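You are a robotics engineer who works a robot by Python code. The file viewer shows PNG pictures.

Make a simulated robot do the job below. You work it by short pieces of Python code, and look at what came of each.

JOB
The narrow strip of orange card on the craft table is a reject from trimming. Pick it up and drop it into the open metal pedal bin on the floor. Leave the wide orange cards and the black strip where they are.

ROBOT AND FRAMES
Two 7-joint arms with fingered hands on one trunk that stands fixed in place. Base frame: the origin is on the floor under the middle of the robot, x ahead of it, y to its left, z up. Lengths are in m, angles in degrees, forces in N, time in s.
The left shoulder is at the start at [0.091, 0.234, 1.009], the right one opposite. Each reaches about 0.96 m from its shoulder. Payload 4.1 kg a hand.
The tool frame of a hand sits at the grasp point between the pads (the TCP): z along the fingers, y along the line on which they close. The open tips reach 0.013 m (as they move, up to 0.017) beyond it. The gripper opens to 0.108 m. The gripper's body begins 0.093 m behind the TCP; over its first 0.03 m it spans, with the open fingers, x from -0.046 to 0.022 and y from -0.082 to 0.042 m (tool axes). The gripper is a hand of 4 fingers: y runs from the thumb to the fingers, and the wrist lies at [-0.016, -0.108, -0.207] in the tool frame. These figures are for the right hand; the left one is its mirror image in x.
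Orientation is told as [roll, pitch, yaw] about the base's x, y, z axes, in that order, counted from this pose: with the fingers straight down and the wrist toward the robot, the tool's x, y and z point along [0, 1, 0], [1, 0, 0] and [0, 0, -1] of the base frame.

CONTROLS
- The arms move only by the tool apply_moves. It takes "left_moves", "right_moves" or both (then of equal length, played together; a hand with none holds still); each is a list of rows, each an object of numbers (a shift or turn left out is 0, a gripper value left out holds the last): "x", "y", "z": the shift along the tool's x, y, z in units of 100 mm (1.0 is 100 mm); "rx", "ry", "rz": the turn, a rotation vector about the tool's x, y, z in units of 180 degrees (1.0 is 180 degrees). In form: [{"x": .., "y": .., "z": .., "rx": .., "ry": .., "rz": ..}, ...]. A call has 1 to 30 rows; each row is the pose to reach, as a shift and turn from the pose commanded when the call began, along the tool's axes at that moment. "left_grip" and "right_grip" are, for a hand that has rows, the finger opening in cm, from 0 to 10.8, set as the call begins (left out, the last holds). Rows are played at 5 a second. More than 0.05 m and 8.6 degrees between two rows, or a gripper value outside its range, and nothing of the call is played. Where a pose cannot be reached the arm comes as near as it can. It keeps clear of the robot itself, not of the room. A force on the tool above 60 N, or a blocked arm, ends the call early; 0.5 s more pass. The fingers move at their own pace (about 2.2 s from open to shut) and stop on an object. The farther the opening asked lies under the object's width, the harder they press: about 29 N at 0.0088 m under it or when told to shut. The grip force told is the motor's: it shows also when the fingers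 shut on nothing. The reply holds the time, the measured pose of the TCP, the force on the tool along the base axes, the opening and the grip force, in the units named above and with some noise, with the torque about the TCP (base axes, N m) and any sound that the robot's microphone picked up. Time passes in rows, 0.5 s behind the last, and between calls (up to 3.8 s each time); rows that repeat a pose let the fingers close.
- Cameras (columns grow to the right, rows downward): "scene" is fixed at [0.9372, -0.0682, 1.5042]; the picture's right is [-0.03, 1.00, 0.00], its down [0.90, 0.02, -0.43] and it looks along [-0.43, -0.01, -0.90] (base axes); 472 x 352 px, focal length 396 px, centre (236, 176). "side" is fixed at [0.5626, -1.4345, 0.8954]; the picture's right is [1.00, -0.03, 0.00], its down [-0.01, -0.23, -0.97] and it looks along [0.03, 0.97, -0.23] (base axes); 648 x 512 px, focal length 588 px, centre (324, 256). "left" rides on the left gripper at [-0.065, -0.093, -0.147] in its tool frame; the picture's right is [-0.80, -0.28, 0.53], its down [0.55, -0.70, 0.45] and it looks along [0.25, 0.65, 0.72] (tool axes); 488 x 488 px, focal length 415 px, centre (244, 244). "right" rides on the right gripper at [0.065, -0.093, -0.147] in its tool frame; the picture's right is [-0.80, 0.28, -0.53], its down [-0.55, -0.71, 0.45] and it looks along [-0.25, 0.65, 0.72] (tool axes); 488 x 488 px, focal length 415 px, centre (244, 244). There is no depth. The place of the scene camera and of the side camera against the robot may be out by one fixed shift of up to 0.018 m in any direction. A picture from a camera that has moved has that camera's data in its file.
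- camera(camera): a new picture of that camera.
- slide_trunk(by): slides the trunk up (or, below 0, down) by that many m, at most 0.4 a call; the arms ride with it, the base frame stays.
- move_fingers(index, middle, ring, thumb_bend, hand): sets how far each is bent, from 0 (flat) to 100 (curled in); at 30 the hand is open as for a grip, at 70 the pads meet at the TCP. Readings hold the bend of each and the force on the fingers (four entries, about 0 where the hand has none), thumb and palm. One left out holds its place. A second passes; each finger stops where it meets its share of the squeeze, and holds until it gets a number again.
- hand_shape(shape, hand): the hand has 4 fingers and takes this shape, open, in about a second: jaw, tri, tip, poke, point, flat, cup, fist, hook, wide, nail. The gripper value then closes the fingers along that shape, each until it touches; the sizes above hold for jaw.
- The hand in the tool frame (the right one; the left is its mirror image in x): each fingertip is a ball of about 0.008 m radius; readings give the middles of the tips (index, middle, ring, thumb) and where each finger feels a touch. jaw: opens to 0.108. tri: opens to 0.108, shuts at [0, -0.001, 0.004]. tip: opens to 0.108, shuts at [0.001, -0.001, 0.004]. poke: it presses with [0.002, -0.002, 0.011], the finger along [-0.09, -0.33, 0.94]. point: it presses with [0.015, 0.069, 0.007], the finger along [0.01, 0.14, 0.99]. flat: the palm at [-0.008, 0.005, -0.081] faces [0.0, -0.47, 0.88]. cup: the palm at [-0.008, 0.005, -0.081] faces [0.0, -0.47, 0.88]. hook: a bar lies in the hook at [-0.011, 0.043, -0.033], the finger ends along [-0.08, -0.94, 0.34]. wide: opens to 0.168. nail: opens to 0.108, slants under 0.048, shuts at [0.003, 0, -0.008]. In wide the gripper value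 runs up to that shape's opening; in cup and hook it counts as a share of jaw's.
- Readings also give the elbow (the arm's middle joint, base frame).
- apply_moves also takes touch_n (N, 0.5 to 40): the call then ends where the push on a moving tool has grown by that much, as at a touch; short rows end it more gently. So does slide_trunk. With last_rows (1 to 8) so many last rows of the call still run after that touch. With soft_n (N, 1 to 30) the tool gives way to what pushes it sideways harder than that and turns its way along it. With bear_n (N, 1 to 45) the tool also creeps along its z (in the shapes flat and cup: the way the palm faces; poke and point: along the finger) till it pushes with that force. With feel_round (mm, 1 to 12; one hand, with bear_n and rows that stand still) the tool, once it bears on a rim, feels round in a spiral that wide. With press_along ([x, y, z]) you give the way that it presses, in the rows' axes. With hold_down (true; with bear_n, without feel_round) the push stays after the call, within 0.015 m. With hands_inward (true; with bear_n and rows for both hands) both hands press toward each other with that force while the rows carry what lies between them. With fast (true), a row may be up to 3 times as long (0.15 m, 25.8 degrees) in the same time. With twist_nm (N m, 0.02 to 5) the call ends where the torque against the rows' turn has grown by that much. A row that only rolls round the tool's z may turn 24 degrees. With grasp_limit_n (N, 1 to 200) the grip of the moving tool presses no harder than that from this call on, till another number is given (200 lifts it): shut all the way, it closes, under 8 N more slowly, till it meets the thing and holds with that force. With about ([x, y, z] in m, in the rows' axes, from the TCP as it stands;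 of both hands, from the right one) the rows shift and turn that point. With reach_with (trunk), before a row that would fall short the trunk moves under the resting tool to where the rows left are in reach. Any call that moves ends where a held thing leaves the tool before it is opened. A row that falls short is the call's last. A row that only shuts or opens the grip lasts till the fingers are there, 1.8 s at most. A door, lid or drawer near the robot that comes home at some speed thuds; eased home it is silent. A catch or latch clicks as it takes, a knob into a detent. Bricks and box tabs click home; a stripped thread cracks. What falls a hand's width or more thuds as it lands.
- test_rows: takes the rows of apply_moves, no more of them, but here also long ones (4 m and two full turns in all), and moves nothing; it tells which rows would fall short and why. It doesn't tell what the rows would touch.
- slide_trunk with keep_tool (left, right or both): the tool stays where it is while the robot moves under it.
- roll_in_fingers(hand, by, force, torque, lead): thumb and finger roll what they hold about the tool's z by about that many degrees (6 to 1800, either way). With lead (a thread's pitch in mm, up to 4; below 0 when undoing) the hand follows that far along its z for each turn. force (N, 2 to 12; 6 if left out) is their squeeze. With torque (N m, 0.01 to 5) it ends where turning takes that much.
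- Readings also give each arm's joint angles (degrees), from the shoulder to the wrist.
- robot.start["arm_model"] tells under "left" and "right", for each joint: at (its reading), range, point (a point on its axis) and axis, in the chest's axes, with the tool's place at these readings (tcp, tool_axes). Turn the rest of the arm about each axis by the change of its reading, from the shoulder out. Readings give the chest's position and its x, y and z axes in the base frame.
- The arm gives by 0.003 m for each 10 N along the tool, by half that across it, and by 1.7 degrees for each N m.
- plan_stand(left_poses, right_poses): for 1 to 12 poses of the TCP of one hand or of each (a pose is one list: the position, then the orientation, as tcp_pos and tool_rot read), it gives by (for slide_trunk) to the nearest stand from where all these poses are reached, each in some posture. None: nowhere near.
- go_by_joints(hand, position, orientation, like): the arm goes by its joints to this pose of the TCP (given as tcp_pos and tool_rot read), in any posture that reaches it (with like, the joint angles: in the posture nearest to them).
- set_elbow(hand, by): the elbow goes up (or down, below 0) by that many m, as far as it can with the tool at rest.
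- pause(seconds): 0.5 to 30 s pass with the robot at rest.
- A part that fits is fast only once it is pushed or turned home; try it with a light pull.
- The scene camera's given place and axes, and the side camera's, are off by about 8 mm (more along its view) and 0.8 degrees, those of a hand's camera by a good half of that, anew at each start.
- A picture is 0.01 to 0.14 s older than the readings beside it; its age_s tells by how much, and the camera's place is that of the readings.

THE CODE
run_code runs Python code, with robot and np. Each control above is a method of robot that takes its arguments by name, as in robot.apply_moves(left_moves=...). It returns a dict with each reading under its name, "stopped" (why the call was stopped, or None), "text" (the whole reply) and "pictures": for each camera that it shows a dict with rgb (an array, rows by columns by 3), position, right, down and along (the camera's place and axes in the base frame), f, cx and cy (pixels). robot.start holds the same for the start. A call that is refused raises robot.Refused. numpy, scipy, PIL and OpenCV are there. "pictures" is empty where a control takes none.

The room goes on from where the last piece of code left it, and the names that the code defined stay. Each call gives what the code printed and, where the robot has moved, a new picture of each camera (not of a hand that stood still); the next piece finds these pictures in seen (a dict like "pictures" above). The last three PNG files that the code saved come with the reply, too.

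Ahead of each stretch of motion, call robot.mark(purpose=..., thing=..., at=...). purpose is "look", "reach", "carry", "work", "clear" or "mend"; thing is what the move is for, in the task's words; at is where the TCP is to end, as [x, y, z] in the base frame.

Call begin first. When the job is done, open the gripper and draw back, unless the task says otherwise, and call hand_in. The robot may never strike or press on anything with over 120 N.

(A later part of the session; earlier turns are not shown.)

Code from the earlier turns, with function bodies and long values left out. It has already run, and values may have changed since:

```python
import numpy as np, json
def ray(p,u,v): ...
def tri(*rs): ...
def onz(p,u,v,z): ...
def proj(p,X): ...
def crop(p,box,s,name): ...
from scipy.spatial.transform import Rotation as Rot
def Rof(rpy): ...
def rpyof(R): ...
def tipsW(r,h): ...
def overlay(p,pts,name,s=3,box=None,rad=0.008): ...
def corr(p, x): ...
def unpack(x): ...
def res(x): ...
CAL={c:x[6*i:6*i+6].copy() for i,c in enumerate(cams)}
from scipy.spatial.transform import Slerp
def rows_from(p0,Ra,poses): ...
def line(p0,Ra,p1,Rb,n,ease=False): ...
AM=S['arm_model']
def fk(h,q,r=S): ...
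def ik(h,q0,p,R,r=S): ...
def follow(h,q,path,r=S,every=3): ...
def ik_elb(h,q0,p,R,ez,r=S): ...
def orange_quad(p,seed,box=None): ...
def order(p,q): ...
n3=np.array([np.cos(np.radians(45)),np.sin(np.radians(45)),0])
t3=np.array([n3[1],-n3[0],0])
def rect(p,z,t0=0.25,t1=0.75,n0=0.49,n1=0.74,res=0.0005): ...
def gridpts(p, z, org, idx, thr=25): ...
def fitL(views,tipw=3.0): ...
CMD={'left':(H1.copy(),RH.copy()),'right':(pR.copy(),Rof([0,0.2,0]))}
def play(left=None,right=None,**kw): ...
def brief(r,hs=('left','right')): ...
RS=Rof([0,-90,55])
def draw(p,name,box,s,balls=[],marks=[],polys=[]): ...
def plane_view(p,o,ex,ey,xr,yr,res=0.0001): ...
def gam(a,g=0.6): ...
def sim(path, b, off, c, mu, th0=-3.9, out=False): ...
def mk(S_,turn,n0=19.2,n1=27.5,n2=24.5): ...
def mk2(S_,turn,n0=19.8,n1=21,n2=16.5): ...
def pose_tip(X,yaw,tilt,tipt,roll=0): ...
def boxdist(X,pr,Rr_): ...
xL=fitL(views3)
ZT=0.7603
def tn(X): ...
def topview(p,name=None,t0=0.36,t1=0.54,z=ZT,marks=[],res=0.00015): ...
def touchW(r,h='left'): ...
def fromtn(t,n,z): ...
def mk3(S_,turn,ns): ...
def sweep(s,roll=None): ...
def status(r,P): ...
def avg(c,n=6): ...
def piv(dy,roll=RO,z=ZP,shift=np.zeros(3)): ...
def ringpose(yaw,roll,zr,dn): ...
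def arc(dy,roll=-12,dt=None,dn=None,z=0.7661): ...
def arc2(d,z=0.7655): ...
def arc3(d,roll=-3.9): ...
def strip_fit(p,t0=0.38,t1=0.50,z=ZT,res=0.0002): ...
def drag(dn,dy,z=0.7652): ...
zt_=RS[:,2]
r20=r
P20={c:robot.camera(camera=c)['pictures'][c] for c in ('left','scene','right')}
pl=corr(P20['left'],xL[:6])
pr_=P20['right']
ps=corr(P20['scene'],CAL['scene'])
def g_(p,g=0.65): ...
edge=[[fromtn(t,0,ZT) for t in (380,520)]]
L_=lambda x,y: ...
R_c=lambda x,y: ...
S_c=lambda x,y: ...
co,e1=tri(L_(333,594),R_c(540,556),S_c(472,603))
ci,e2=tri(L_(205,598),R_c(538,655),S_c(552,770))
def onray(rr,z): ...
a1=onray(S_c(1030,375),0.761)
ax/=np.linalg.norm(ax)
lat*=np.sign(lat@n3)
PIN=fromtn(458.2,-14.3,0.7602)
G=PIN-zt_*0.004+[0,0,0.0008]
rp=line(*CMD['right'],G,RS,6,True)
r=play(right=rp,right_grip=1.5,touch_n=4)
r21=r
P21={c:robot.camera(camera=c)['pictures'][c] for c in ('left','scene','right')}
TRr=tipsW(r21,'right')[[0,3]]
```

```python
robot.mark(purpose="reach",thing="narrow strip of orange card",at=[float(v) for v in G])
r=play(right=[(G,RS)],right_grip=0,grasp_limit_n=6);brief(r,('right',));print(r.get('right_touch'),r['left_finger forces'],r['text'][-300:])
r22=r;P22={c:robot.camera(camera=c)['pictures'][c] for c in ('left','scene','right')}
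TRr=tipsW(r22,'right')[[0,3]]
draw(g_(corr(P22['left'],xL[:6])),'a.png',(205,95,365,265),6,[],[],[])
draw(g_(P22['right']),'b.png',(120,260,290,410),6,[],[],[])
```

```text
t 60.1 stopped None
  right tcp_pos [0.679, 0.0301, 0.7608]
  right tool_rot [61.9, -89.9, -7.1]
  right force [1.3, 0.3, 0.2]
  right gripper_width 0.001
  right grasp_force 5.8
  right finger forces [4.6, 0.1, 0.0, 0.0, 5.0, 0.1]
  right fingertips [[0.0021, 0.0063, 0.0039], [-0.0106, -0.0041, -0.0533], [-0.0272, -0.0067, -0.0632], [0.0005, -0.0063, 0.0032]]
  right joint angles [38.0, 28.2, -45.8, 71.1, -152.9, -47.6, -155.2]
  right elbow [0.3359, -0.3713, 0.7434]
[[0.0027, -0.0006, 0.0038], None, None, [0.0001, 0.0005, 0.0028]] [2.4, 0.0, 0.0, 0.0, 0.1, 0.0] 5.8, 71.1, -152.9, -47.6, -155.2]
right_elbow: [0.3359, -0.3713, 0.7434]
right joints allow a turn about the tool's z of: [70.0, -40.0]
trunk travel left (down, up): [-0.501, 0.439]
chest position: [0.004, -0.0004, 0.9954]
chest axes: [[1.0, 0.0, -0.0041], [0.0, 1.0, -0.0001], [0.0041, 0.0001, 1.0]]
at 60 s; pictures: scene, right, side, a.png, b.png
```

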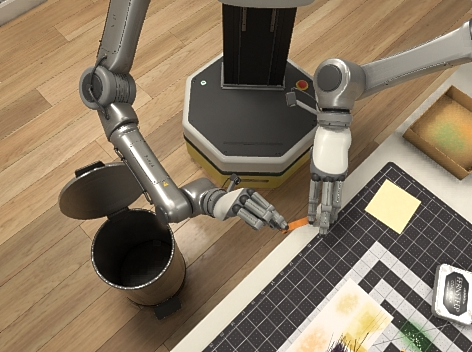

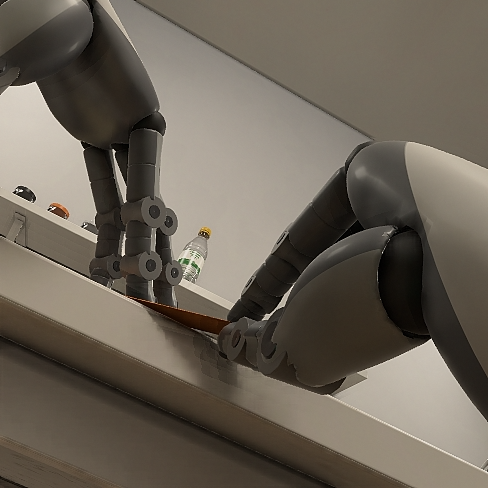

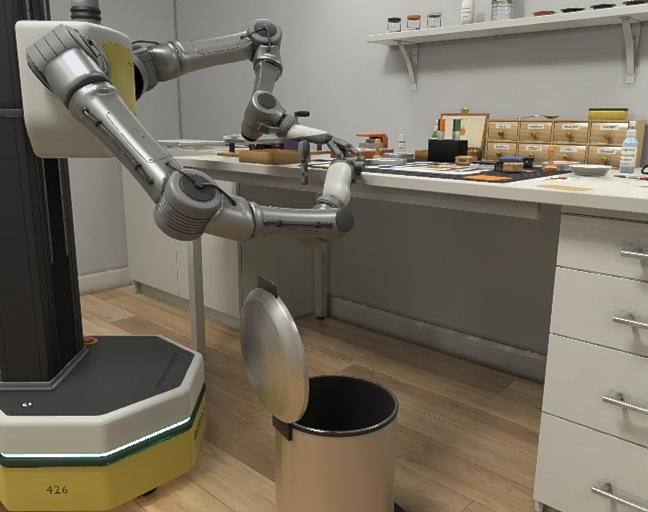

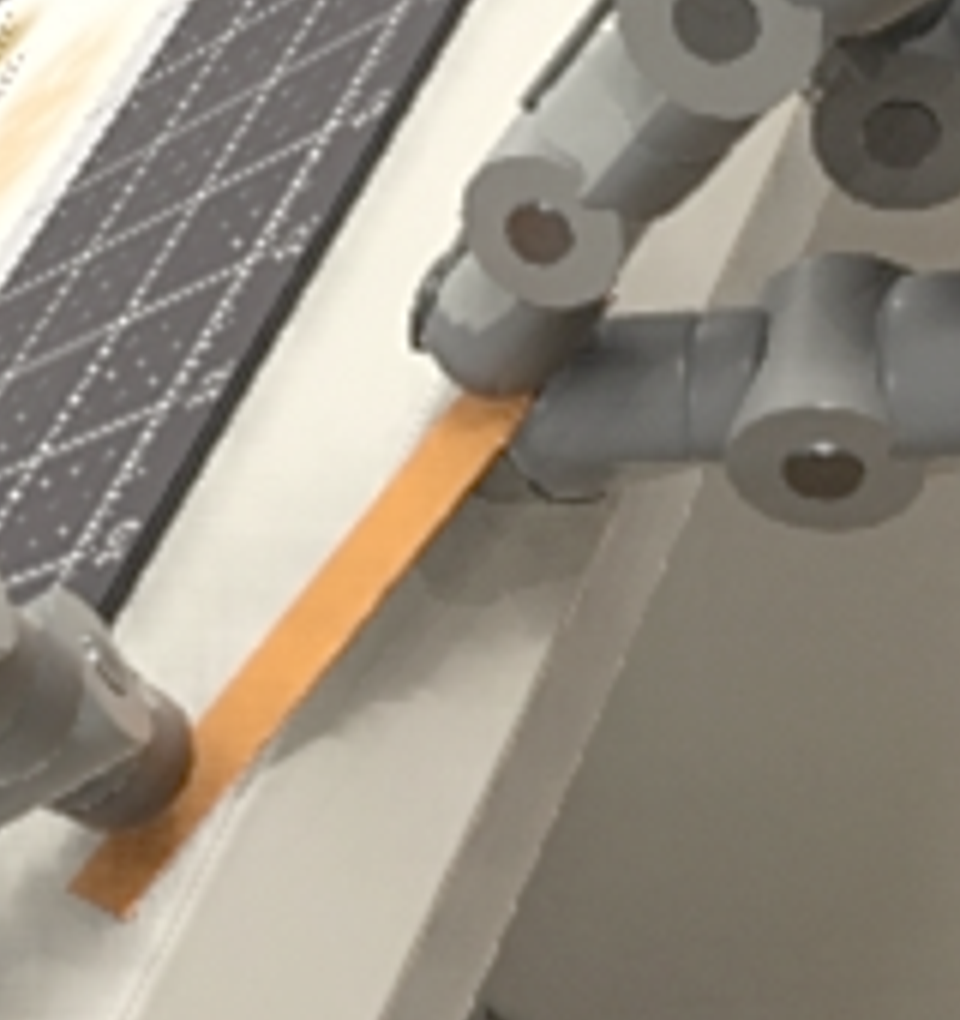

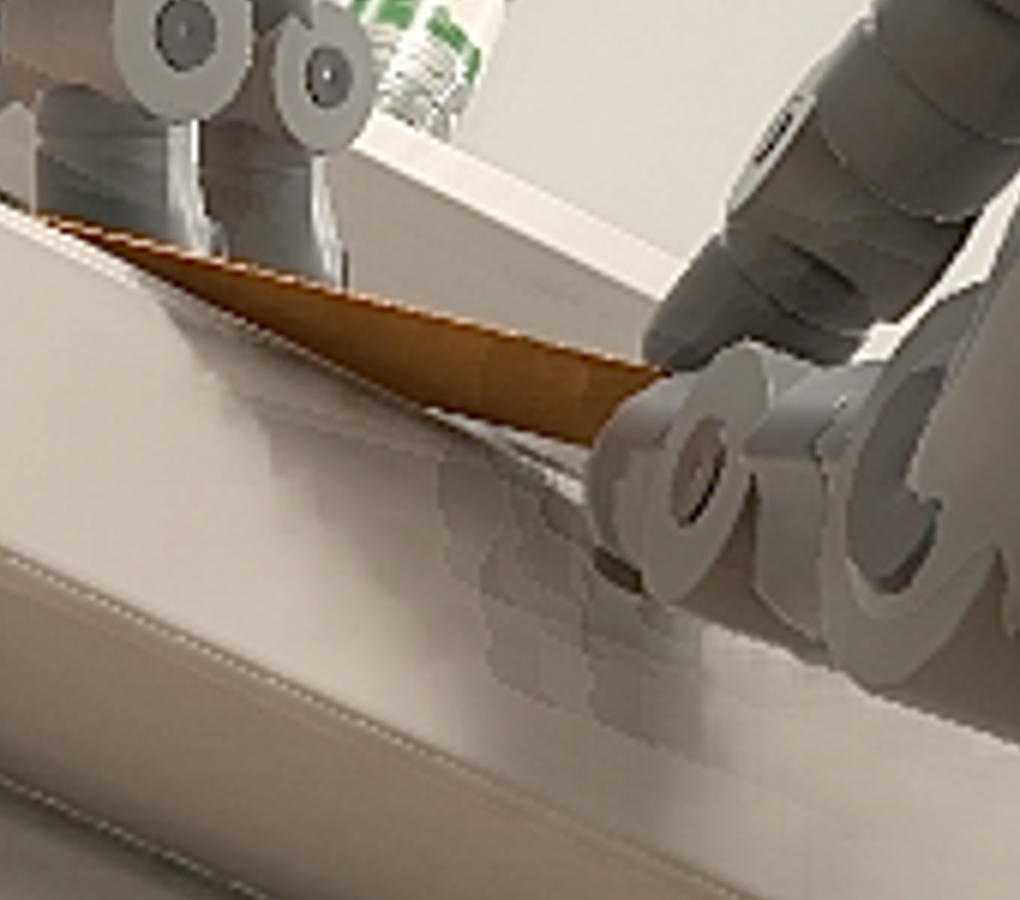

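```python
BC=np.array([0.612,-0.361,0.34]);BR=0.123
hm=np.array([0.509,-0.418,0.337]);tb=np.array([0.479,-0.429,0.614]);up=(tb-hm)/np.linalg.norm(tb-hm);sd=np.array([-np.sin(np.radians(29.5)),np.cos(np.radians(29.5)),0])
lid=[hm+up*0.13+rr*(np.cos(a)*up+np.sin(a)*sd) for rr in (0.128,0.09,0.045) for a in np.linspace(0,2*np.pi,36)]+[tb+sd*s for s in (-.04,0,.04)]
rimP=[BC+BR*np.array([np.cos(a),np.sin(a),0]) for a in np.linspace(0,2*np.pi,48)]
tabP=[fromtn(t,0,z) for t in np.arange(300,900,15) for z in (0.73,0.76)]
lid,rimP,tabP=map(np.array,(lid,rimP,tabP))
def seg(P,a,b): d=b-a;s=np.clip((P-a)@d/(d@d),0,1);return np.linalg.norm(P-a-s[:,None]*d,axis=1).min()
def clear(q,r,P):
    p,R,pts=fk('right',q,r);T=lambda v:p+R@np.array(v)
    return min(seg(P,pts[1],pts[3])-.06,seg(P,pts[3],pts[5])-.055,seg(P,pts[5],T([-.013,-.03,-.115]))-.05,seg(P,T([-.013,-.03,-.115]),T([-.013,.02,-.06]))-.04,seg(P,T([0,.02,-.06]),T([0,0,0]))-.02,seg(P,T([.07,-.095,-.155]),pts[5])-.03)
sdir=np.array([0.853,0,0.522])
qn=np.array(r22['right_joint angles'])
def carry(yaw,pitch,roll=0,zc=0.33):
    Re=Rof([roll,pitch,yaw]);pe=np.r_[BC[:2]+[0.008,0.004],zc]-Re@(sdir*0.029+[0,0,0.004])
    p1=G-zt_*0.05+[0,0,0.015];top=pe+[0,0,0.13]
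    n=24;out=[];sl=Slerp([0,1],Rot.from_matrix([RS,Re]))
    c=[p1,p1-zt_*0.07+[0.02,-0.02,0.0],top+[0.02,0.04,0.10],top]
    for i in range(1,n+1):
        s=i/n;s=0.6*s+0.4*(3*s*s-2*s**3)
        out.append((c[0]*(1-s)**3+3*c[1]*s*(1-s)**2+3*c[2]*s*s*(1-s)+c[3]*s**3,sl(s).as_matrix()))
    return [(G+[0,0,0.006]-zt_*0.004,RS),(G+[0,0,0.012]-zt_*0.022,RS),(p1,RS)]+out,line(top,Re,pe,Re,4,True)
for yaw,pitch,roll in [(-45,0,0),(-30,0,0),(-30,15,0),(-60,-10,0),(0,25,0),(-15,15,0),(-45,-20,0),(-30,0,-20),(-30,0,20)]:
    a,b=carry(yaw,pitch,roll);q=qn.copy();ml=mr=mt=9;em=0
    for k,(p,R) in enumerate((a+b)[2::2]+b[-1:]):
        q,e=ik('right',q,p,R,r22);em=max(em,e);ml=min(ml,clear(q,r22,lid));mr=min(mr,clear(q,r22,rimP));mt=min(mt,clear(q,r22,tabP))
    print(yaw,pitch,roll,'err',round(em,1),'lid',round(ml,3),'rim',round(mr,3),'tab',round(mt,3),np.round(q),b[-1][0])
```

```text
-45 0 0 err 19.1 lid -0.012 rim 0.07 tab 0.049 [  42.   44.  -75.   65. -156.   56.  -75.] [ 0.6025 -0.3745  0.3491]
-30 0 0 err 0.6 lid -0.032 rim 0.069 tab 0.049 [  30.   44.  -54.   67. -163.   48. -100.] [ 0.6076 -0.3784  0.3491]
-30 15 0 err 0.0 lid -0.038 rim 0.052 tab 0.049 [  21.   26.   -6.   56. -162.   58. -150.] [ 0.6119 -0.3809  0.3485]
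-60 -10 0 err 75.5 lid -0.045 rim 0.028 tab 0.049 [   4.    0.   32.   68. -163.   22. -171.] [ 0.5969 -0.3665  0.3488]
0 25 0 err 10.5 lid 0.014 rim 0.048 tab 0.049 [  47.   40.  -85.   36.  -90.   35. -171.] [ 0.6281 -0.3817  0.3473]
-15 15 0 err 0.0 lid -0.04 rim 0.051 tab 0.049 [  26.   35.  -26.   50. -142.   48. -160.] [ 0.6184 -0.3822  0.3485]
-45 -20 0 err 61.2 lid -0.045 rim 0.042 tab 0.049 [   2.    7.   20.   66. -163.   12. -171.] [ 0.5979 -0.3699  0.348 ]
-30 0 -20 err 15.9 lid 0.054 rim 0.085 tab 0.049 [  62.   33. -114.   55. -135.   53.  -81.] [ 0.6117 -0.3715  0.3564]
-30 0 20 err 0.0 lid -0.049 rim 0.041 tab 0.049 [   8.   25.   -0.   60. -147.   30. -158.] [ 0.6051 -0.3828  0.3395]
at 60 s; pictures: none, as the robot has not moved
```

```python
from scipy.optimize import minimize
p1=G-zt_*0.05+[0,0,0.02]
q1,_=ik('right',qn,p1,RS,r22);print(q1)
rg=np.array(AM['right']['range'])
def evalq(qf,ZC=0.365,verbose=False):
    p,R,pts=fk('right',qf,r22);c=p+R@(sdir*0.029+[0,0,0.004])
    cl=[];
    for s in np.linspace(0.15,1,8):
        q=q1+(qf-q1)*s;cl.append((clear(q,r22,lid),clear(q,r22,rimP),clear(q,r22,tabP)))
    cl=np.array(cl)
    cost=((c[:2]-BC[:2]-[0.008,0.004])**2).sum()*4e4+max(0,c[2]-ZC)**2*2e4+(np.maximum(0,[0.075,0.06,0.055]-cl)**2).sum()*1e4+(((qf-q1)/60)**2).sum()*0.25+max(0,R[2,2]+0.75)**2*30+max(0,(R@sdir)[2]+0.4)**2*20
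    if verbose: print('q',np.round(qf),'tcp',p,'rpy',np.round(rpyof(R)),'strip',c,'dir',R@sdir,'clear',cl.min(0),'final',cl[-1],'elb',pts[3],'wr',pts[5],'cost',round(cost,2))
    return cost
sols=[]
for q0 in ([62,33,-114,55,-135,53,-81],[47,40,-85,36,-90,35,-150],[45,25,-90,40,-130,40,-120]):
    s=minimize(evalq,q0,method='L-BFGS-B',bounds=[(a+9,b-9) for a,b in rg],options={'maxiter':40,'eps':0.02});sols.append(s.x);evalq(s.x,verbose=True)
```

```text
[  34.3708   35.169   -44.7896   80.2729 -150.409   -45.716  -155.3517]
q [  60.   41.  -99.   56. -123.   59.  -94.] tcp [ 0.611  -0.3725  0.3997] rpy [-17.   9. -43.] strip [ 0.6203 -0.3565  0.3745] dir [ 0.3638  0.5661 -0.7398] clear [0.0708 0.0461 0.0345] final [0.0714 0.105  0.2727] elb [ 0.4008 -0.4096  0.8641] wr [ 0.5886 -0.289   0.6173] cost 11.15
q [  57.   39.  -92.   52. -126.   51. -153.] tcp [ 0.633  -0.3675  0.3998] rpy [-30.  24.   7.] strip [ 0.6199 -0.357   0.3734] dir [-0.4132  0.4344 -0.8004] clear [0.0714 0.0444 0.0318] final [0.0741 0.0808 0.2601] elb [ 0.3972 -0.4026  0.8487] wr [ 0.6012 -0.2814  0.6151] cost 11.24
q [  58.   40.  -94.   54. -127.   56. -123.] tcp [ 0.6225 -0.372   0.4006] rpy [-26.  16. -18.] strip [ 0.6196 -0.3564  0.3737] dir [-0.051   0.5865 -0.8084] clear [0.0712 0.0474 0.0331] final [0.0727 0.0949 0.2661] elb [ 0.3983 -0.4068  0.8557] wr [ 0.5952 -0.2849  0.6162] cost 10.7
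at 60 s; pictures: none, as the robot has not moved
```

```python
qf=sols[2];pf,Rf,_=fk('right',qf,r22)
def showpath(qa,qb,n=9):
    for s in np.linspace(0,1,n):
        q=qa+(qb-qa)*s;p,R,pts=fk('right',q,r22);print(round(s,2),p,'n',round(tn(p)[1]),'z-axis',np.round(R[:,2],2),'elb',np.round(pts[3],2),'lid %.3f rim %.3f tab %.3f'%(clear(q,r22,lid),clear(q,r22,rimP),clear(q,r22,tabP)))
pm_=pf+[0,0,0.13]
for ez in (0.90,0.94):
    qm,e=ik_elb('right',qf,pm_,Rf,ez,r22);print(ez,np.round(qm),e);showpath(q1,qm)
    q=qm.copy()
    for p,R in line(pm_,Rf,pf,Rf,4):
        q,e=ik('right',q,p,R,r22);print('  down',np.round(q),round(e,1),'lid %.3f rim %.3f'%(clear(q,r22,lid),clear(q,r22,rimP)))
```

```text
0.9 [  57.   53.  -74.   77. -133.   75. -129.] 0.001129529867538448
0.0 [ 0.6503 -0.011   0.781 ] n -67 z-axis [0.57 0.82 0.  ] elb [ 0.31 -0.42  0.75] lid 0.080 rim 0.283 tab 0.051
0.12 [ 0.6828 -0.009   0.729 ] n -43 z-axis [ 0.57  0.77 -0.27] elb [ 0.32 -0.43  0.77] lid 0.083 rim 0.289 tab 0.023
0.25 [ 0.7058 -0.0238  0.6731] n -37 z-axis [ 0.53  0.67 -0.52] elb [ 0.33 -0.43  0.78] lid 0.088 rim 0.295 tab 0.038
0.38 [ 0.7184 -0.0559  0.6187] n -51 z-axis [ 0.45  0.52 -0.73] elb [ 0.34 -0.44  0.8 ] lid 0.095 rim 0.302 tab 0.057
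0.5 [ 0.72   -0.1038  0.5714] n -84 z-axis [ 0.33  0.33 -0.89] elb [ 0.35 -0.45  0.82] lid 0.104 rim 0.259 tab 0.100
0.62 [ 0.7105 -0.1644  0.536 ] n -133 z-axis [ 0.18  0.13 -0.97] elb [ 0.36 -0.46  0.84] lid 0.113 rim 0.199 tab 0.149
0.75 [ 0.6903 -0.2331  0.5163] n -196 z-axis [ 0.01 -0.06 -1.  ] elb [ 0.36 -0.46  0.86] lid 0.123 rim 0.158 tab 0.195
0.88 [ 0.6604 -0.3042  0.5143] n -268 z-axis [-0.17 -0.22 -0.96] elb [ 0.37 -0.47  0.88] lid 0.133 rim 0.161 tab 0.217
1.0 [ 0.6225 -0.372   0.5306] n -342 z-axis [-0.36 -0.34 -0.87] elb [ 0.37 -0.48  0.9 ] lid 0.123 rim 0.199 tab 0.235
  down [  55.   50.  -74.   73. -135.   72. -128.] 0.0 lid 0.119 rim 0.171
  down [  53.   47.  -75.   68. -136.   69. -128.] 0.0 lid 0.096 rim 0.146
  down [  52.   44.  -75.   63. -138.   66. -129.] 0.0 lid 0.075 rim 0.122
  down [  50.   40.  -75.   56. -139.   62. -130.] 0.0 lid 0.056 rim 0.095
0.94 [  66.   53.  -90.   75. -125.   68. -123.] 0.00021146200204213983
0.0 [ 0.6503 -0.011   0.781 ] n -67 z-axis [0.57 0.82 0.  ] elb [ 0.31 -0.42  0.75] lid 0.080 rim 0.283 tab 0.051
0.12 [0.6763 0.001  0.7291] n -41 z-axis [ 0.54  0.79 -0.27] elb [ 0.33 -0.42  0.77] lid 0.086 rim 0.290 tab 0.021
0.25 [ 0.6939 -0.0054  0.6719] n -33 z-axis [ 0.48  0.71 -0.52] elb [ 0.34 -0.43  0.79] lid 0.095 rim 0.296 tab 0.032
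0.38 [ 0.703  -0.0319  0.6155] n -45 z-axis [ 0.38  0.56 -0.73] elb [ 0.36 -0.44  0.82] lid 0.105 rim 0.302 tab 0.053
0.5 [ 0.7038 -0.078   0.5663] n -77 z-axis [ 0.26  0.38 -0.89] elb [ 0.37 -0.44  0.84] lid 0.115 rim 0.266 tab 0.098
0.62 [ 0.6962 -0.1406  0.5297] n -127 z-axis [ 0.13  0.17 -0.98] elb [ 0.38 -0.45  0.86] lid 0.126 rim 0.201 tab 0.149
0.75 [ 0.6799 -0.2148  0.5103] n -191 z-axis [-0.03 -0.03 -1.  ] elb [ 0.38 -0.45  0.89] lid 0.136 rim 0.155 tab 0.191
0.88 [ 0.6552 -0.2943  0.5105] n -264 z-axis [-0.19 -0.21 -0.96] elb [ 0.39 -0.46  0.91] lid 0.145 rim 0.156 tab 0.215
1.0 [ 0.6225 -0.372   0.5306] n -342 z-axis [-0.36 -0.34 -0.87] elb [ 0.39 -0.46  0.94] lid 0.123 rim 0.199 tab 0.235
  down [  64.   50.  -91.   71. -126.   66. -123.] 0.0 lid 0.120 rim 0.171
  down [  62.   47.  -91.   67. -128.   63. -123.] 0.0 lid 0.109 rim 0.146
  down [  59.   44.  -91.   61. -129.   60. -123.] 0.0 lid 0.089 rim 0.122
  down [  57.   40.  -91.   55. -129.   57. -124.] 0.0 lid 0.070 rim 0.095
at 60 s; pictures: none, as the robot has not moved
```

```python
qm,_=ik_elb('right',qf,pm_,Rf,0.945,r22)
p1=G-n3*0.12+t3*0.02+[0,0,0.02];R1=Rof([0,-62,48])
rp=[(G,RS),(G,RS),(G+[0,0,0.003],RS),(G+[0,0,0.008]-n3*0.006,RS)];rp+=line(*rp[-1],p1,R1,8,True)
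q=qn.copy()
for p,R in rp[3::2]+rp[-1:]:
    q,e=ik('right',q,p,R,r22);print(np.round(q),round(e,1),'lid %.3f'%clear(q,r22,lid))
showpath(q,qm)
pl0,Rl0=CMD['left'];LE=pl0+np.array([-0.03,0.03,0.13])
lp=[(pl0+[0,0,0.005],Rl0),(pl0+[0,0,0.016],Rl0)];lp+=line(*lp[-1],LE,Rl0,6);lp+=[lp[-1]]*(len(rp)-len(lp))
print(robot.test_rows(left_moves=rows_from(*CMD['left'],lp),right_moves=rows_from(*CMD['right'],rp))['text'])
```

```text
[  38.   29.  -46.   72. -152.  -47. -155.] 0.0 lid 0.090
[  36.   35.  -46.   81. -150.  -38. -157.] 0.0 lid 0.088
[  33.   42.  -45.   93. -145.  -26. -159.] 0.0 lid 0.099
[  31.   49.  -42.  102. -141.  -14. -161.] 0.0 lid 0.120
[  29.   53.  -40.  108. -138.   -7. -162.] 0.0 lid 0.139
[  29.   53.  -40.  108. -138.   -7. -162.] 0.0 lid 0.139
0.0 [ 0.6082 -0.069   0.781 ] n -138 z-axis [ 0.59  0.66 -0.47] elb [ 0.26 -0.52  0.8 ] lid 0.139 rim 0.392 tab 0.120
0.12 [ 0.622  -0.0669  0.7184] n -127 z-axis [ 0.48  0.59 -0.65] elb [ 0.28 -0.51  0.82] lid 0.133 rim 0.379 tab 0.108
0.25 [ 0.6295 -0.0777  0.6586] n -129 z-axis [ 0.35  0.48 -0.8 ] elb [ 0.3  -0.5   0.83] lid 0.130 rim 0.337 tab 0.110
0.38 [ 0.6325 -0.102   0.6053] n -144 z-axis [ 0.22  0.35 -0.91] elb [ 0.32 -0.5   0.85] lid 0.128 rim 0.278 tab 0.126
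0.5 [ 0.6326 -0.1393  0.5616] n -171 z-axis [ 0.08  0.2  -0.98] elb [ 0.34 -0.49  0.86] lid 0.129 rim 0.223 tab 0.160
0.62 [ 0.6311 -0.188   0.5305] n -206 z-axis [-0.04  0.04 -1.  ] elb [ 0.36 -0.48  0.88] lid 0.132 rim 0.177 tab 0.200
0.75 [ 0.6288 -0.2453  0.5142] n -248 z-axis [-0.16 -0.1  -0.98] elb [ 0.37 -0.48  0.9 ] lid 0.137 rim 0.154 tab 0.226
0.88 [ 0.6261 -0.3079  0.5142] n -295 z-axis [-0.27 -0.23 -0.94] elb [ 0.38 -0.47  0.92] lid 0.145 rim 0.167 tab 0.230
1.0 [ 0.6225 -0.372   0.5306] n -342 z-axis [-0.36 -0.34 -0.87] elb [ 0.39 -0.46  0.95] lid 0.123 rim 0.199 tab 0.235
every row is in reach
left fingertips at the last pose, as now bent (base frame): [[0.634, 0.116, 0.896], [0.668, 0.132, 0.919], [0.637, 0.153, 0.902], [0.52, 0.148, 0.86]]
right fingertips at the last pose, as now bent (base frame): [[0.611, -0.062, 0.785], [0.582, -0.112, 0.803], [0.588, -0.13, 0.805], [0.607, -0.068, 0.774]]
at 60 s; pictures: scene, side
```

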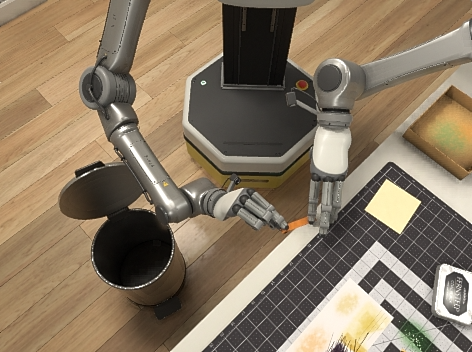

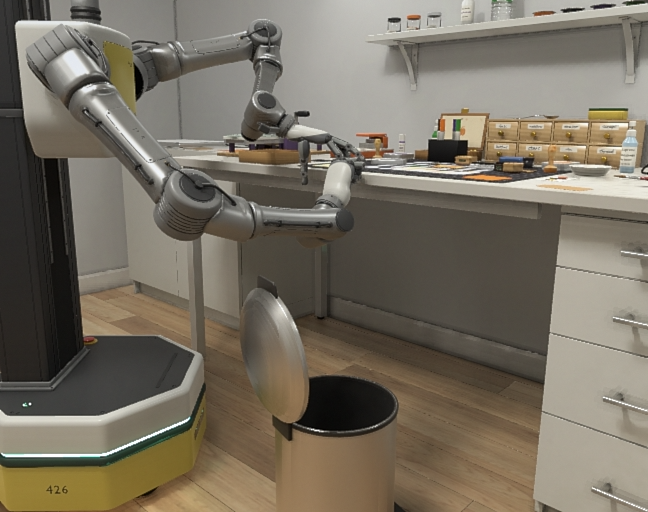

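```python
robot.mark(purpose="carry",thing="narrow strip of orange card",at=[float(v) for v in pf])
r=play(left=lp,right=rp);brief(r,('right',));print(r['left_tcp_pos'],r['left_elbow'],r.get('right_touch'),r['text'][-200:])
r23=r;P23={c:robot.camera(camera=c)['pictures'][c] for c in ('scene','right')}
crop(P23['right'],(90,230,310,430),5,'a.png');crop(P23['scene'],(190,150,330,260),8,'b.png')
```

```text
t 63.0 stopped None
  right tcp_pos [0.6087, -0.0679, 0.7818]
  right tool_rot [0.9, -62.0, 47.2]
  right force [0.8, -0.8, 0.2]
  right gripper_width 0.0
  right grasp_force 6.5
  right finger forces [5.2, 0.0, 0.1, 0.0, 5.3, 0.0]
  right fingertips [[0.0021, 0.0063, 0.0039], [-0.0088, -0.0029, -0.0624], [-0.0275, -0.0037, -0.0704], [0.0017, -0.0056, 0.0035]]
  right joint angles [28.7, 52.8, -39.0, 108.4, -137.5, -5.7, -163.2]
  right elbow [0.258, -0.5165, 0.7988]
[0.5762, 0.1346, 0.8824] [0.3437, 0.4531, 1.2078] [[0.0025, -0.0001, 0.0044], None, None, [0.0017, 0.0006, 0.003]]  tool's z of: [60.0, -70.0]
trunk travel left (down, up): [-0.501, 0.439]
chest position: [0.0035, -0.0008, 0.9957]
chest axes: [[1.0, 0.0001, -0.0036], [-0.0001, 1.0, 0.0004], [0.0036, -0.0004, 1.0]]
at 63 s; pictures: scene, right, left, side, a.png, b.png
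```

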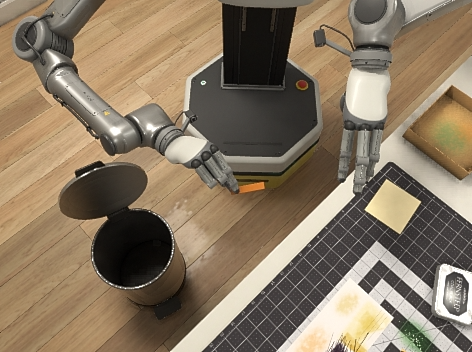

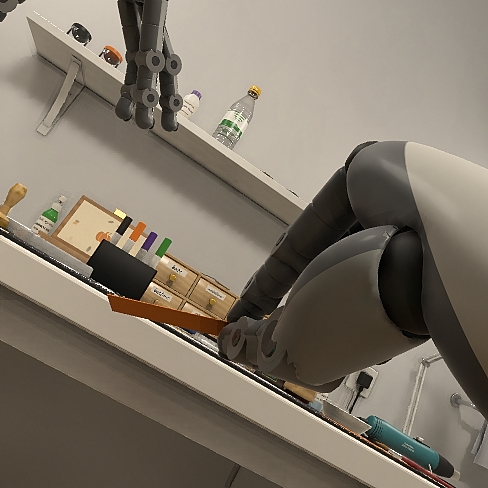

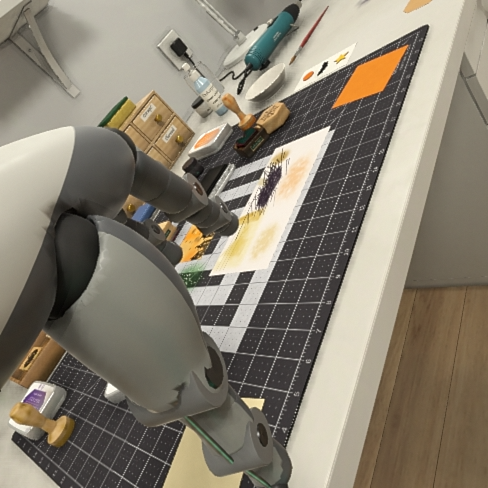

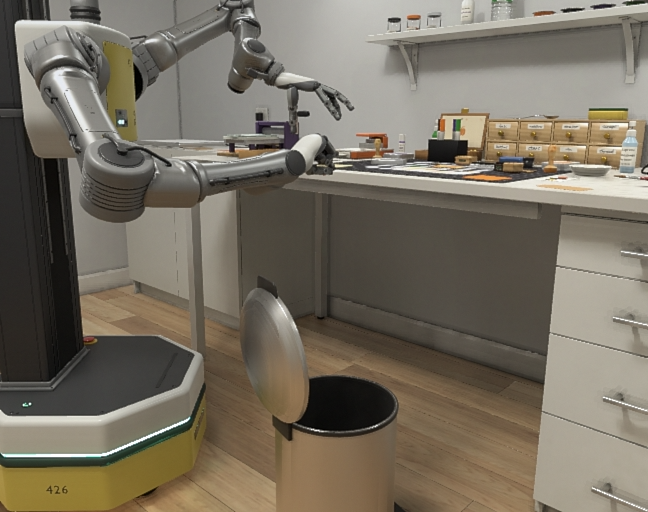

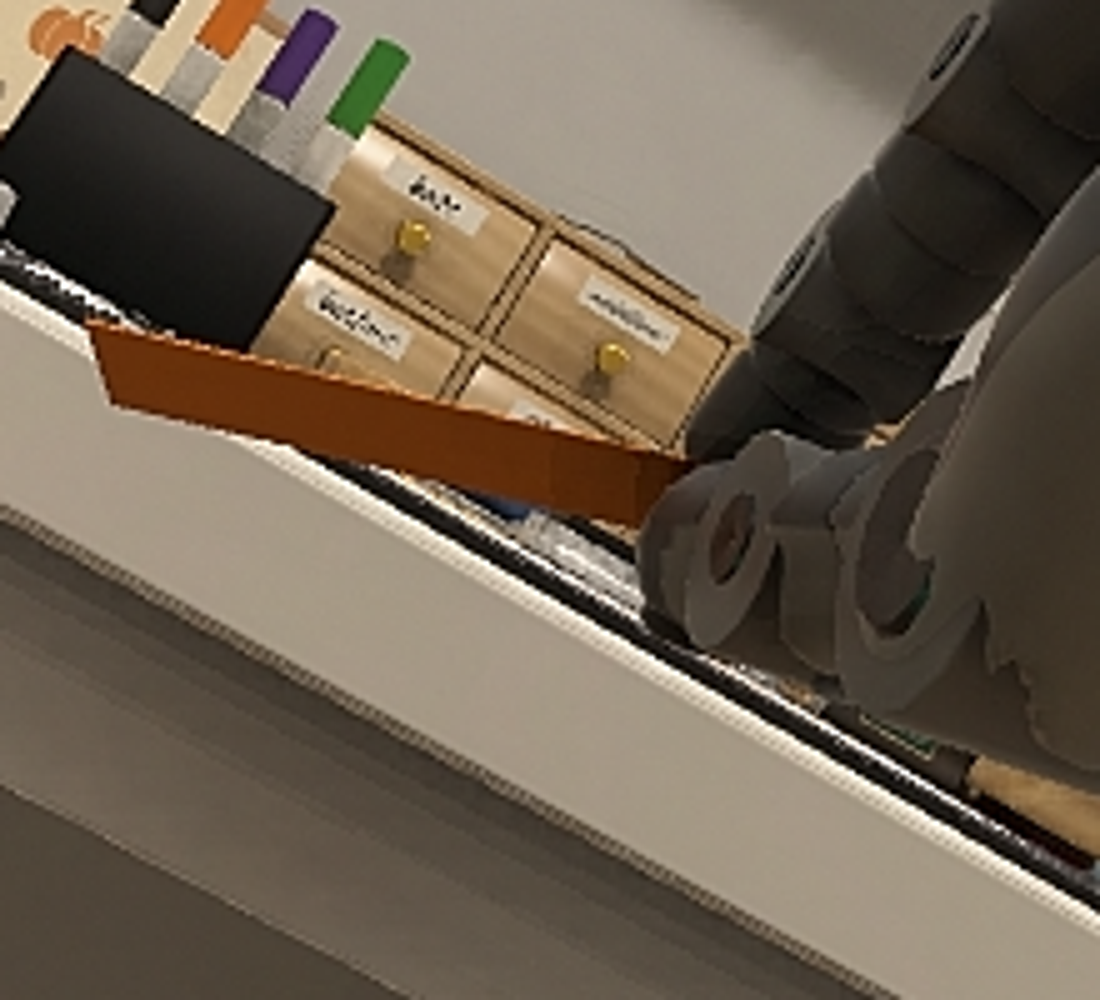

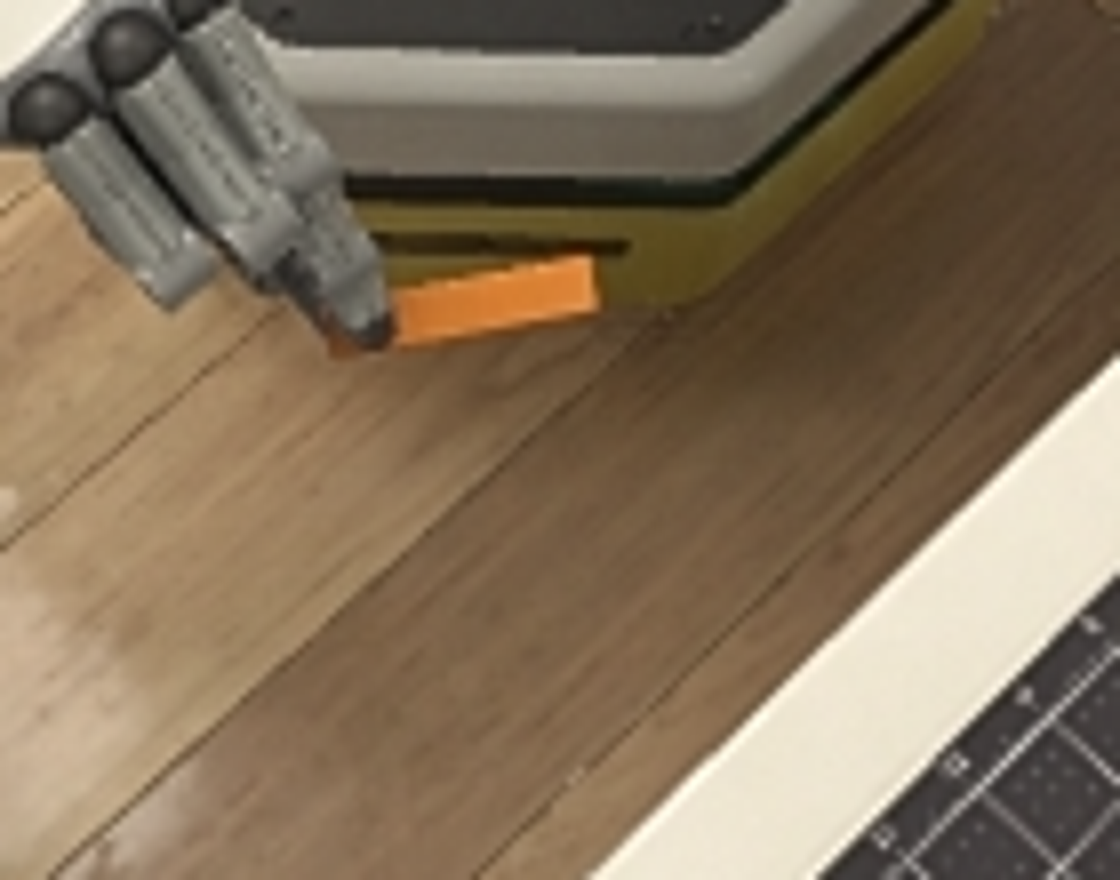

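```python
robot.mark(purpose="carry",thing="narrow strip of orange card",at=[float(v) for v in pf])
r=robot.go_by_joints(hand='right',position=[float(v) for v in pm_],orientation=[float(v) for v in rpyof(Rf)],like=[float(v) for v in qm])
CMD['right']=(pm_.copy(),Rf.copy());brief(r,('right',));print(np.round(qm),r['chest position'])
r24=r;P24={c:robot.camera(camera=c)['pictures'][c] for c in ('scene','right','side')}
ring_=[np.vstack([rimP,rimP[:1]])];drop=[BC+[0.008,0.004,0]]
draw(P24['right'],'a.png',(0,0,488,488),2,[],drop,ring_)
draw(corr(P24['side'],CAL['side']),'b.png',(200,180,450,460),4,[],drop,ring_)
draw(corr(P24['scene'],CAL['scene']),'c.png',(30,120,230,330),5,[],drop,ring_)
```

```text
Traceback (most recent call last):
  File "code55", line 3, in <module>
    r=robot.go_by_joints(hand='right',position=[float(v) for v in pm_],orientation=[float(v) for v in rpyof(Rf)],like=[float(v) for v in qm])
Refused: it found no way there; nothing moved
at 63 s; pictures: scene, side
```

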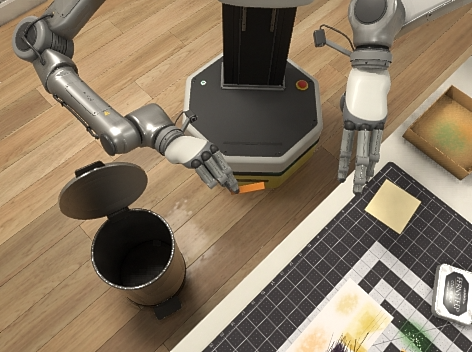

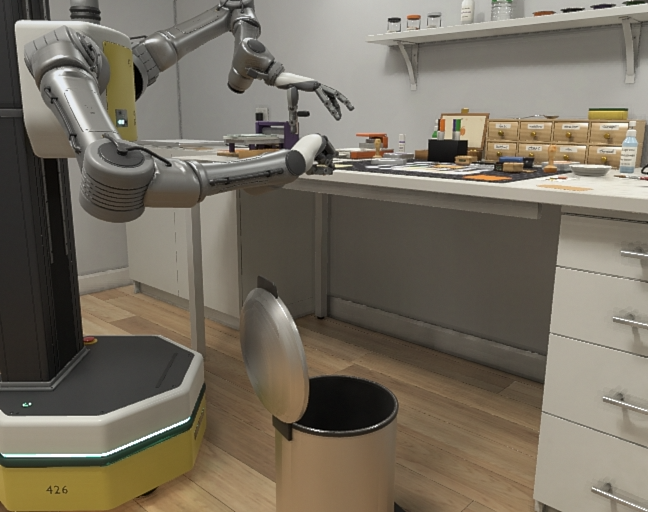

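```python
pa,Ra=CMD['right']
for k,s in enumerate(sols):
    pf_,Rf_,_=fk('right',s,r22)
    path=line(pa,Ra,pf_+[0,0,0.13],Rf_,16)
    print(k,np.round(rpyof(Rf_)),robot.test_rows(right_moves=rows_from(pa,Ra,path))['text'][:420])
    path+=line(*path[-1],pf_,Rf_,4)
    print('   +down',robot.test_rows(right_moves=rows_from(pa,Ra,path))['text'][:420])
    q=np.array(r23['right_joint angles']);ml=9
    for i,(p,R) in enumerate(path):
        q,e=ik('right',q,p,R,r23);ml=min(ml,clear(q,r23,lid))
        if i in (7,15,19): print('   ',i,np.round(q),round(e,1),round(ml,3),fk('right',q,r23)[2][3])
```

```text
0 [-17.   9. -43.] every row is in reach
right fingertips at the last pose, as now bent (base frame): [[0.614, -0.375, 0.524], [0.623, -0.37, 0.592], [0.613, -0.381, 0.605], [0.604, -0.366, 0.528]]
   +down every row is in reach
right fingertips at the last pose, as now bent (base frame): [[0.614, -0.375, 0.394], [0.623, -0.37, 0.462], [0.612, -0.381, 0.475], [0.604, -0.366, 0.398]]
    7 [  10.   32.   -7.  119. -163.   63. -151.] 0.0 0.138 [ 0.1718 -0.4342  0.6805]
    15 [  35.   43.  -33.   82. -157.   96. -119.] 0.0 0.098 [ 0.3057 -0.4654  0.7857]
    19 [  33.   35.  -38.   62. -163.   78. -117.] 0.0 0.022 [ 0.3073 -0.4195  0.747 ]
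1 [-30.  24.   7.] every row is in reach
right fingertips at the last pose, as now bent (base frame): [[0.635, -0.366, 0.523], [0.651, -0.341, 0.585], [0.657, -0.352, 0.6], [0.624, -0.368, 0.53]]
   +down every row is in reach
right fingertips at the last pose, as now bent (base frame): [[0.635, -0.366, 0.393], [0.651, -0.341, 0.455], [0.657, -0.352, 0.47], [0.624, -0.368, 0.4]]
    7 [  30.   59.  -35.  109. -138.   45. -161.] 0.0 0.144 [ 0.2529 -0.5398  0.8349]
    15 [  44.   47.  -50.   76. -144.   79. -167.] 0.0 0.119 [ 0.3392 -0.4699  0.8322]
    19 [  41.   37.  -52.   56. -151.   63. -168.] 0.0 0.038 [ 0.3397 -0.4152  0.776 ]
2 [-26.  16. -18.] every row is in reach
right fingertips at the last pose, as now bent (base frame): [[0.626, -0.372, 0.525], [0.641, -0.357, 0.59], [0.639, -0.37, 0.605], [0.614, -0.369, 0.53]]
   +down every row is in reach
right fingertips at the last pose, as now bent (base frame): [[0.625, -0.372, 0.395], [0.641, -0.357, 0.46], [0.639, -0.37, 0.475], [0.614, -0.369, 0.4]]
    7 [  19.   47.  -19.  114. -150.   56. -154.] 0.0 0.141 [ 0.2142 -0.5033  0.7551]
    15 [  34.   40.  -28.   81. -161.   91. -152.] 0.0 0.091 [ 0.3038 -0.4506  0.7692]
    19 [  34.   34.  -38.   60. -163.   72. -147.] 0.0 0.026 [ 0.3133 -0.4126  0.7475]
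at 63 s; pictures: scene, side
```

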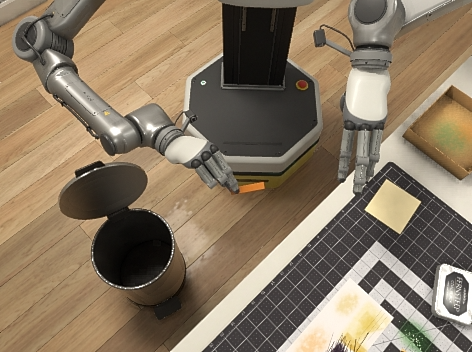

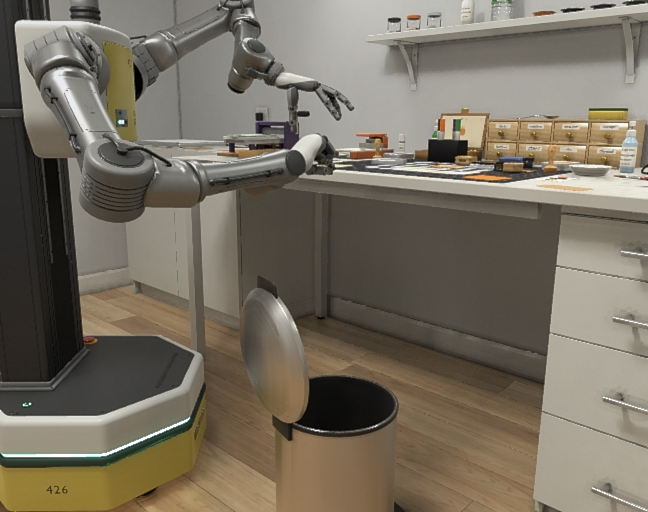

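```python
res_=[]
for ro in (-20,-32,-44):
  for pi_ in (18,28,38):
    for ya in (-10,2,14):
        Re=Rof([ro,pi_,ya]);pe=np.r_[BC[:2]+[0.012,0.008],0.38]-Re@(sdir*0.029+[0,0,0.004])
        path=line(pa,Ra,pe+[0,0,0.13],Re,8);path+=line(*path[-1],pe,Re,2)
        q=np.array(r23['right_joint angles']);em=0
        for p,R in path: q,e=ik('right',q,p,R,r23);em=max(em,e)
        res_.append((round(clear(q,r23,lid),3),round(clear(q,r23,rimP),3),round(em,1),(ro,pi_,ya),np.round(q).tolist(),np.round(Re@sdir,2).tolist()))
for x_ in sorted(res_,reverse=True)[:14]: print(x_)
```

```text
(np.float64(0.133), np.float64(0.061), np.float64(0.7), (-44, 38, 2), [64.0, 22.0, -115.0, 27.0, -100.0, 56.0, -171.0], [-0.6, 0.23, -0.76])
(np.float64(0.129), np.float64(0.065), np.float64(4.7), (-44, 38, -10), [61.0, 18.0, -109.0, 15.0, -99.0, 61.0, -171.0], [-0.54, 0.35, -0.76])
(np.float64(0.124), np.float64(0.069), np.float64(8.6), (-32, 38, 14), [68.0, 28.0, -124.0, 39.0, -90.0, 44.0, -171.0], [-0.64, 0.3, -0.71])
(np.float64(0.12), np.float64(0.069), np.float64(6.4), (-32, 38, 2), [64.0, 27.0, -114.0, 30.0, -91.0, 52.0, -171.0], [-0.57, 0.43, -0.71])
(np.float64(0.119), np.float64(0.06), np.float64(0.0), (-44, 38, 14), [63.0, 27.0, -105.0, 40.0, -118.0, 55.0, -171.0], [-0.64, 0.1, -0.76])
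(np.float64(0.116), np.float64(0.069), np.float64(5.0), (-32, 38, -10), [60.0, 24.0, -103.0, 19.0, -94.0, 59.0, -171.0], [-0.46, 0.54, -0.71])
(np.float64(0.107), np.float64(0.076), np.float64(19.4), (-20, 38, 14), [65.0, 34.0, -114.0, 41.0, -90.0, 44.0, -171.0], [-0.62, 0.49, -0.62])
(np.float64(0.102), np.float64(0.075), np.float64(12.4), (-20, 38, 2), [61.0, 33.0, -104.0, 33.0, -90.0, 51.0, -171.0], [-0.5, 0.61, -0.62])
(np.float64(0.097), np.float64(0.072), np.float64(6.3), (-20, 38, -10), [58.0, 30.0, -94.0, 22.0, -92.0, 57.0, -171.0], [-0.37, 0.7, -0.62])
(np.float64(0.092), np.float64(0.08), np.float64(0.7), (-20, 28, 14), [64.0, 38.0, -111.0, 45.0, -93.0, 37.0, -171.0], [-0.51, 0.52, -0.69])
(np.float64(0.081), np.float64(0.074), np.float64(0.0), (-44, 28, -10), [46.0, 25.0, -50.0, 41.0, -163.0, 75.0, -164.0], [-0.4, 0.33, -0.85])
(np.float64(0.067), np.float64(0.086), np.float64(0.0), (-44, 18, -10), [45.0, 31.0, -60.0, 54.0, -163.0, 76.0, -148.0], [-0.25, 0.3, -0.92])
(np.float64(0.066), np.float64(0.074), np.float64(0.0), (-44, 28, 2), [44.0, 30.0, -54.0, 51.0, -162.0, 73.0, -168.0], [-0.46, 0.23, -0.85])
(np.float64(0.064), np.float64(0.079), np.float64(0.0), (-32, 28, -10), [45.0, 30.0, -47.0, 43.0, -153.0, 72.0, -163.0], [-0.34, 0.51, -0.79])
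at 63 s; pictures: none, as the robot has not moved
```

```python
Re=Rof([-38,24,-6]);pe=np.r_[BC[:2]+[0.012,0.008],0.38]-Re@(sdir*0.029+[0,0,0.004]);top=pe+[0,0,0.12]
path=line(pa,Ra,top,Re,19,True)
t=robot.test_rows(right_moves=rows_from(pa,Ra,path+line(top,Re,pe,Re,4)))['text'];print(t[:80],pe)
q=np.array(r23['right_joint angles']);ml=9
for p,R in path+line(top,Re,pe,Re,4):
    q,e=ik('right',q,p,R,r23);c=clear(q,r23,lid);ml=min(ml,c)
print(np.round(q),ml)
assert 'every row is in reach' in t and ml>0.045
robot.mark(purpose="carry",thing="narrow strip of orange card",at=[float(v) for v in pe])
r=play(right=path);brief(r,('right',));print(r['chest position'])
r24=r;P24={c:robot.camera(camera=c)['pictures'][c] for c in ('scene','right','side')}
ring_=[np.vstack([rimP,rimP[:1]])];drop=[BC+[0.012,0.008,0]]
draw(P24['right'],'a.png',(0,0,488,488),2,[],drop,ring_)
draw(corr(P24['side'],CAL['side']),'b.png',(200,180,450,460),4,[],drop,ring_)
draw(corr(P24['scene'],CAL['scene']),'c.png',(30,120,230,330),5,[],drop,ring_)
```

```text
every row is in reach
right fingertips at the last pose, as now bent (base frame [ 0.6355 -0.362   0.4077]
[  41.   30.  -46.   52. -163.   74. -162.] 0.05626091866882301
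t 67.3 stopped None
  right tcp_pos [0.6346, -0.3621, 0.5264]
  right tool_rot [-37.8, 24.2, -6.3]
  right force [0.2, 0.8, 0.2]
  right gripper_width 0.0
  right grasp_force 5.6
  right finger forces [5.0, 0.0, 0.0, 0.0, 4.9, 0.0]
  right fingertips [[0.0023, 0.005, 0.0045], [-0.0088, -0.0029, -0.0624], [-0.0275, -0.0037, -0.0704], [0.0017, -0.0056, 0.0035]]
  right joint angles [55.4, 45.6, -67.7, 71.4, -140.2, 82.9, -150.6]
  right elbow [0.3809, -0.4415, 0.87]
[0.0041, -0.0008, 0.9956]
at 67 s; pictures: scene, right, side, a.png, b.png, c.png
```

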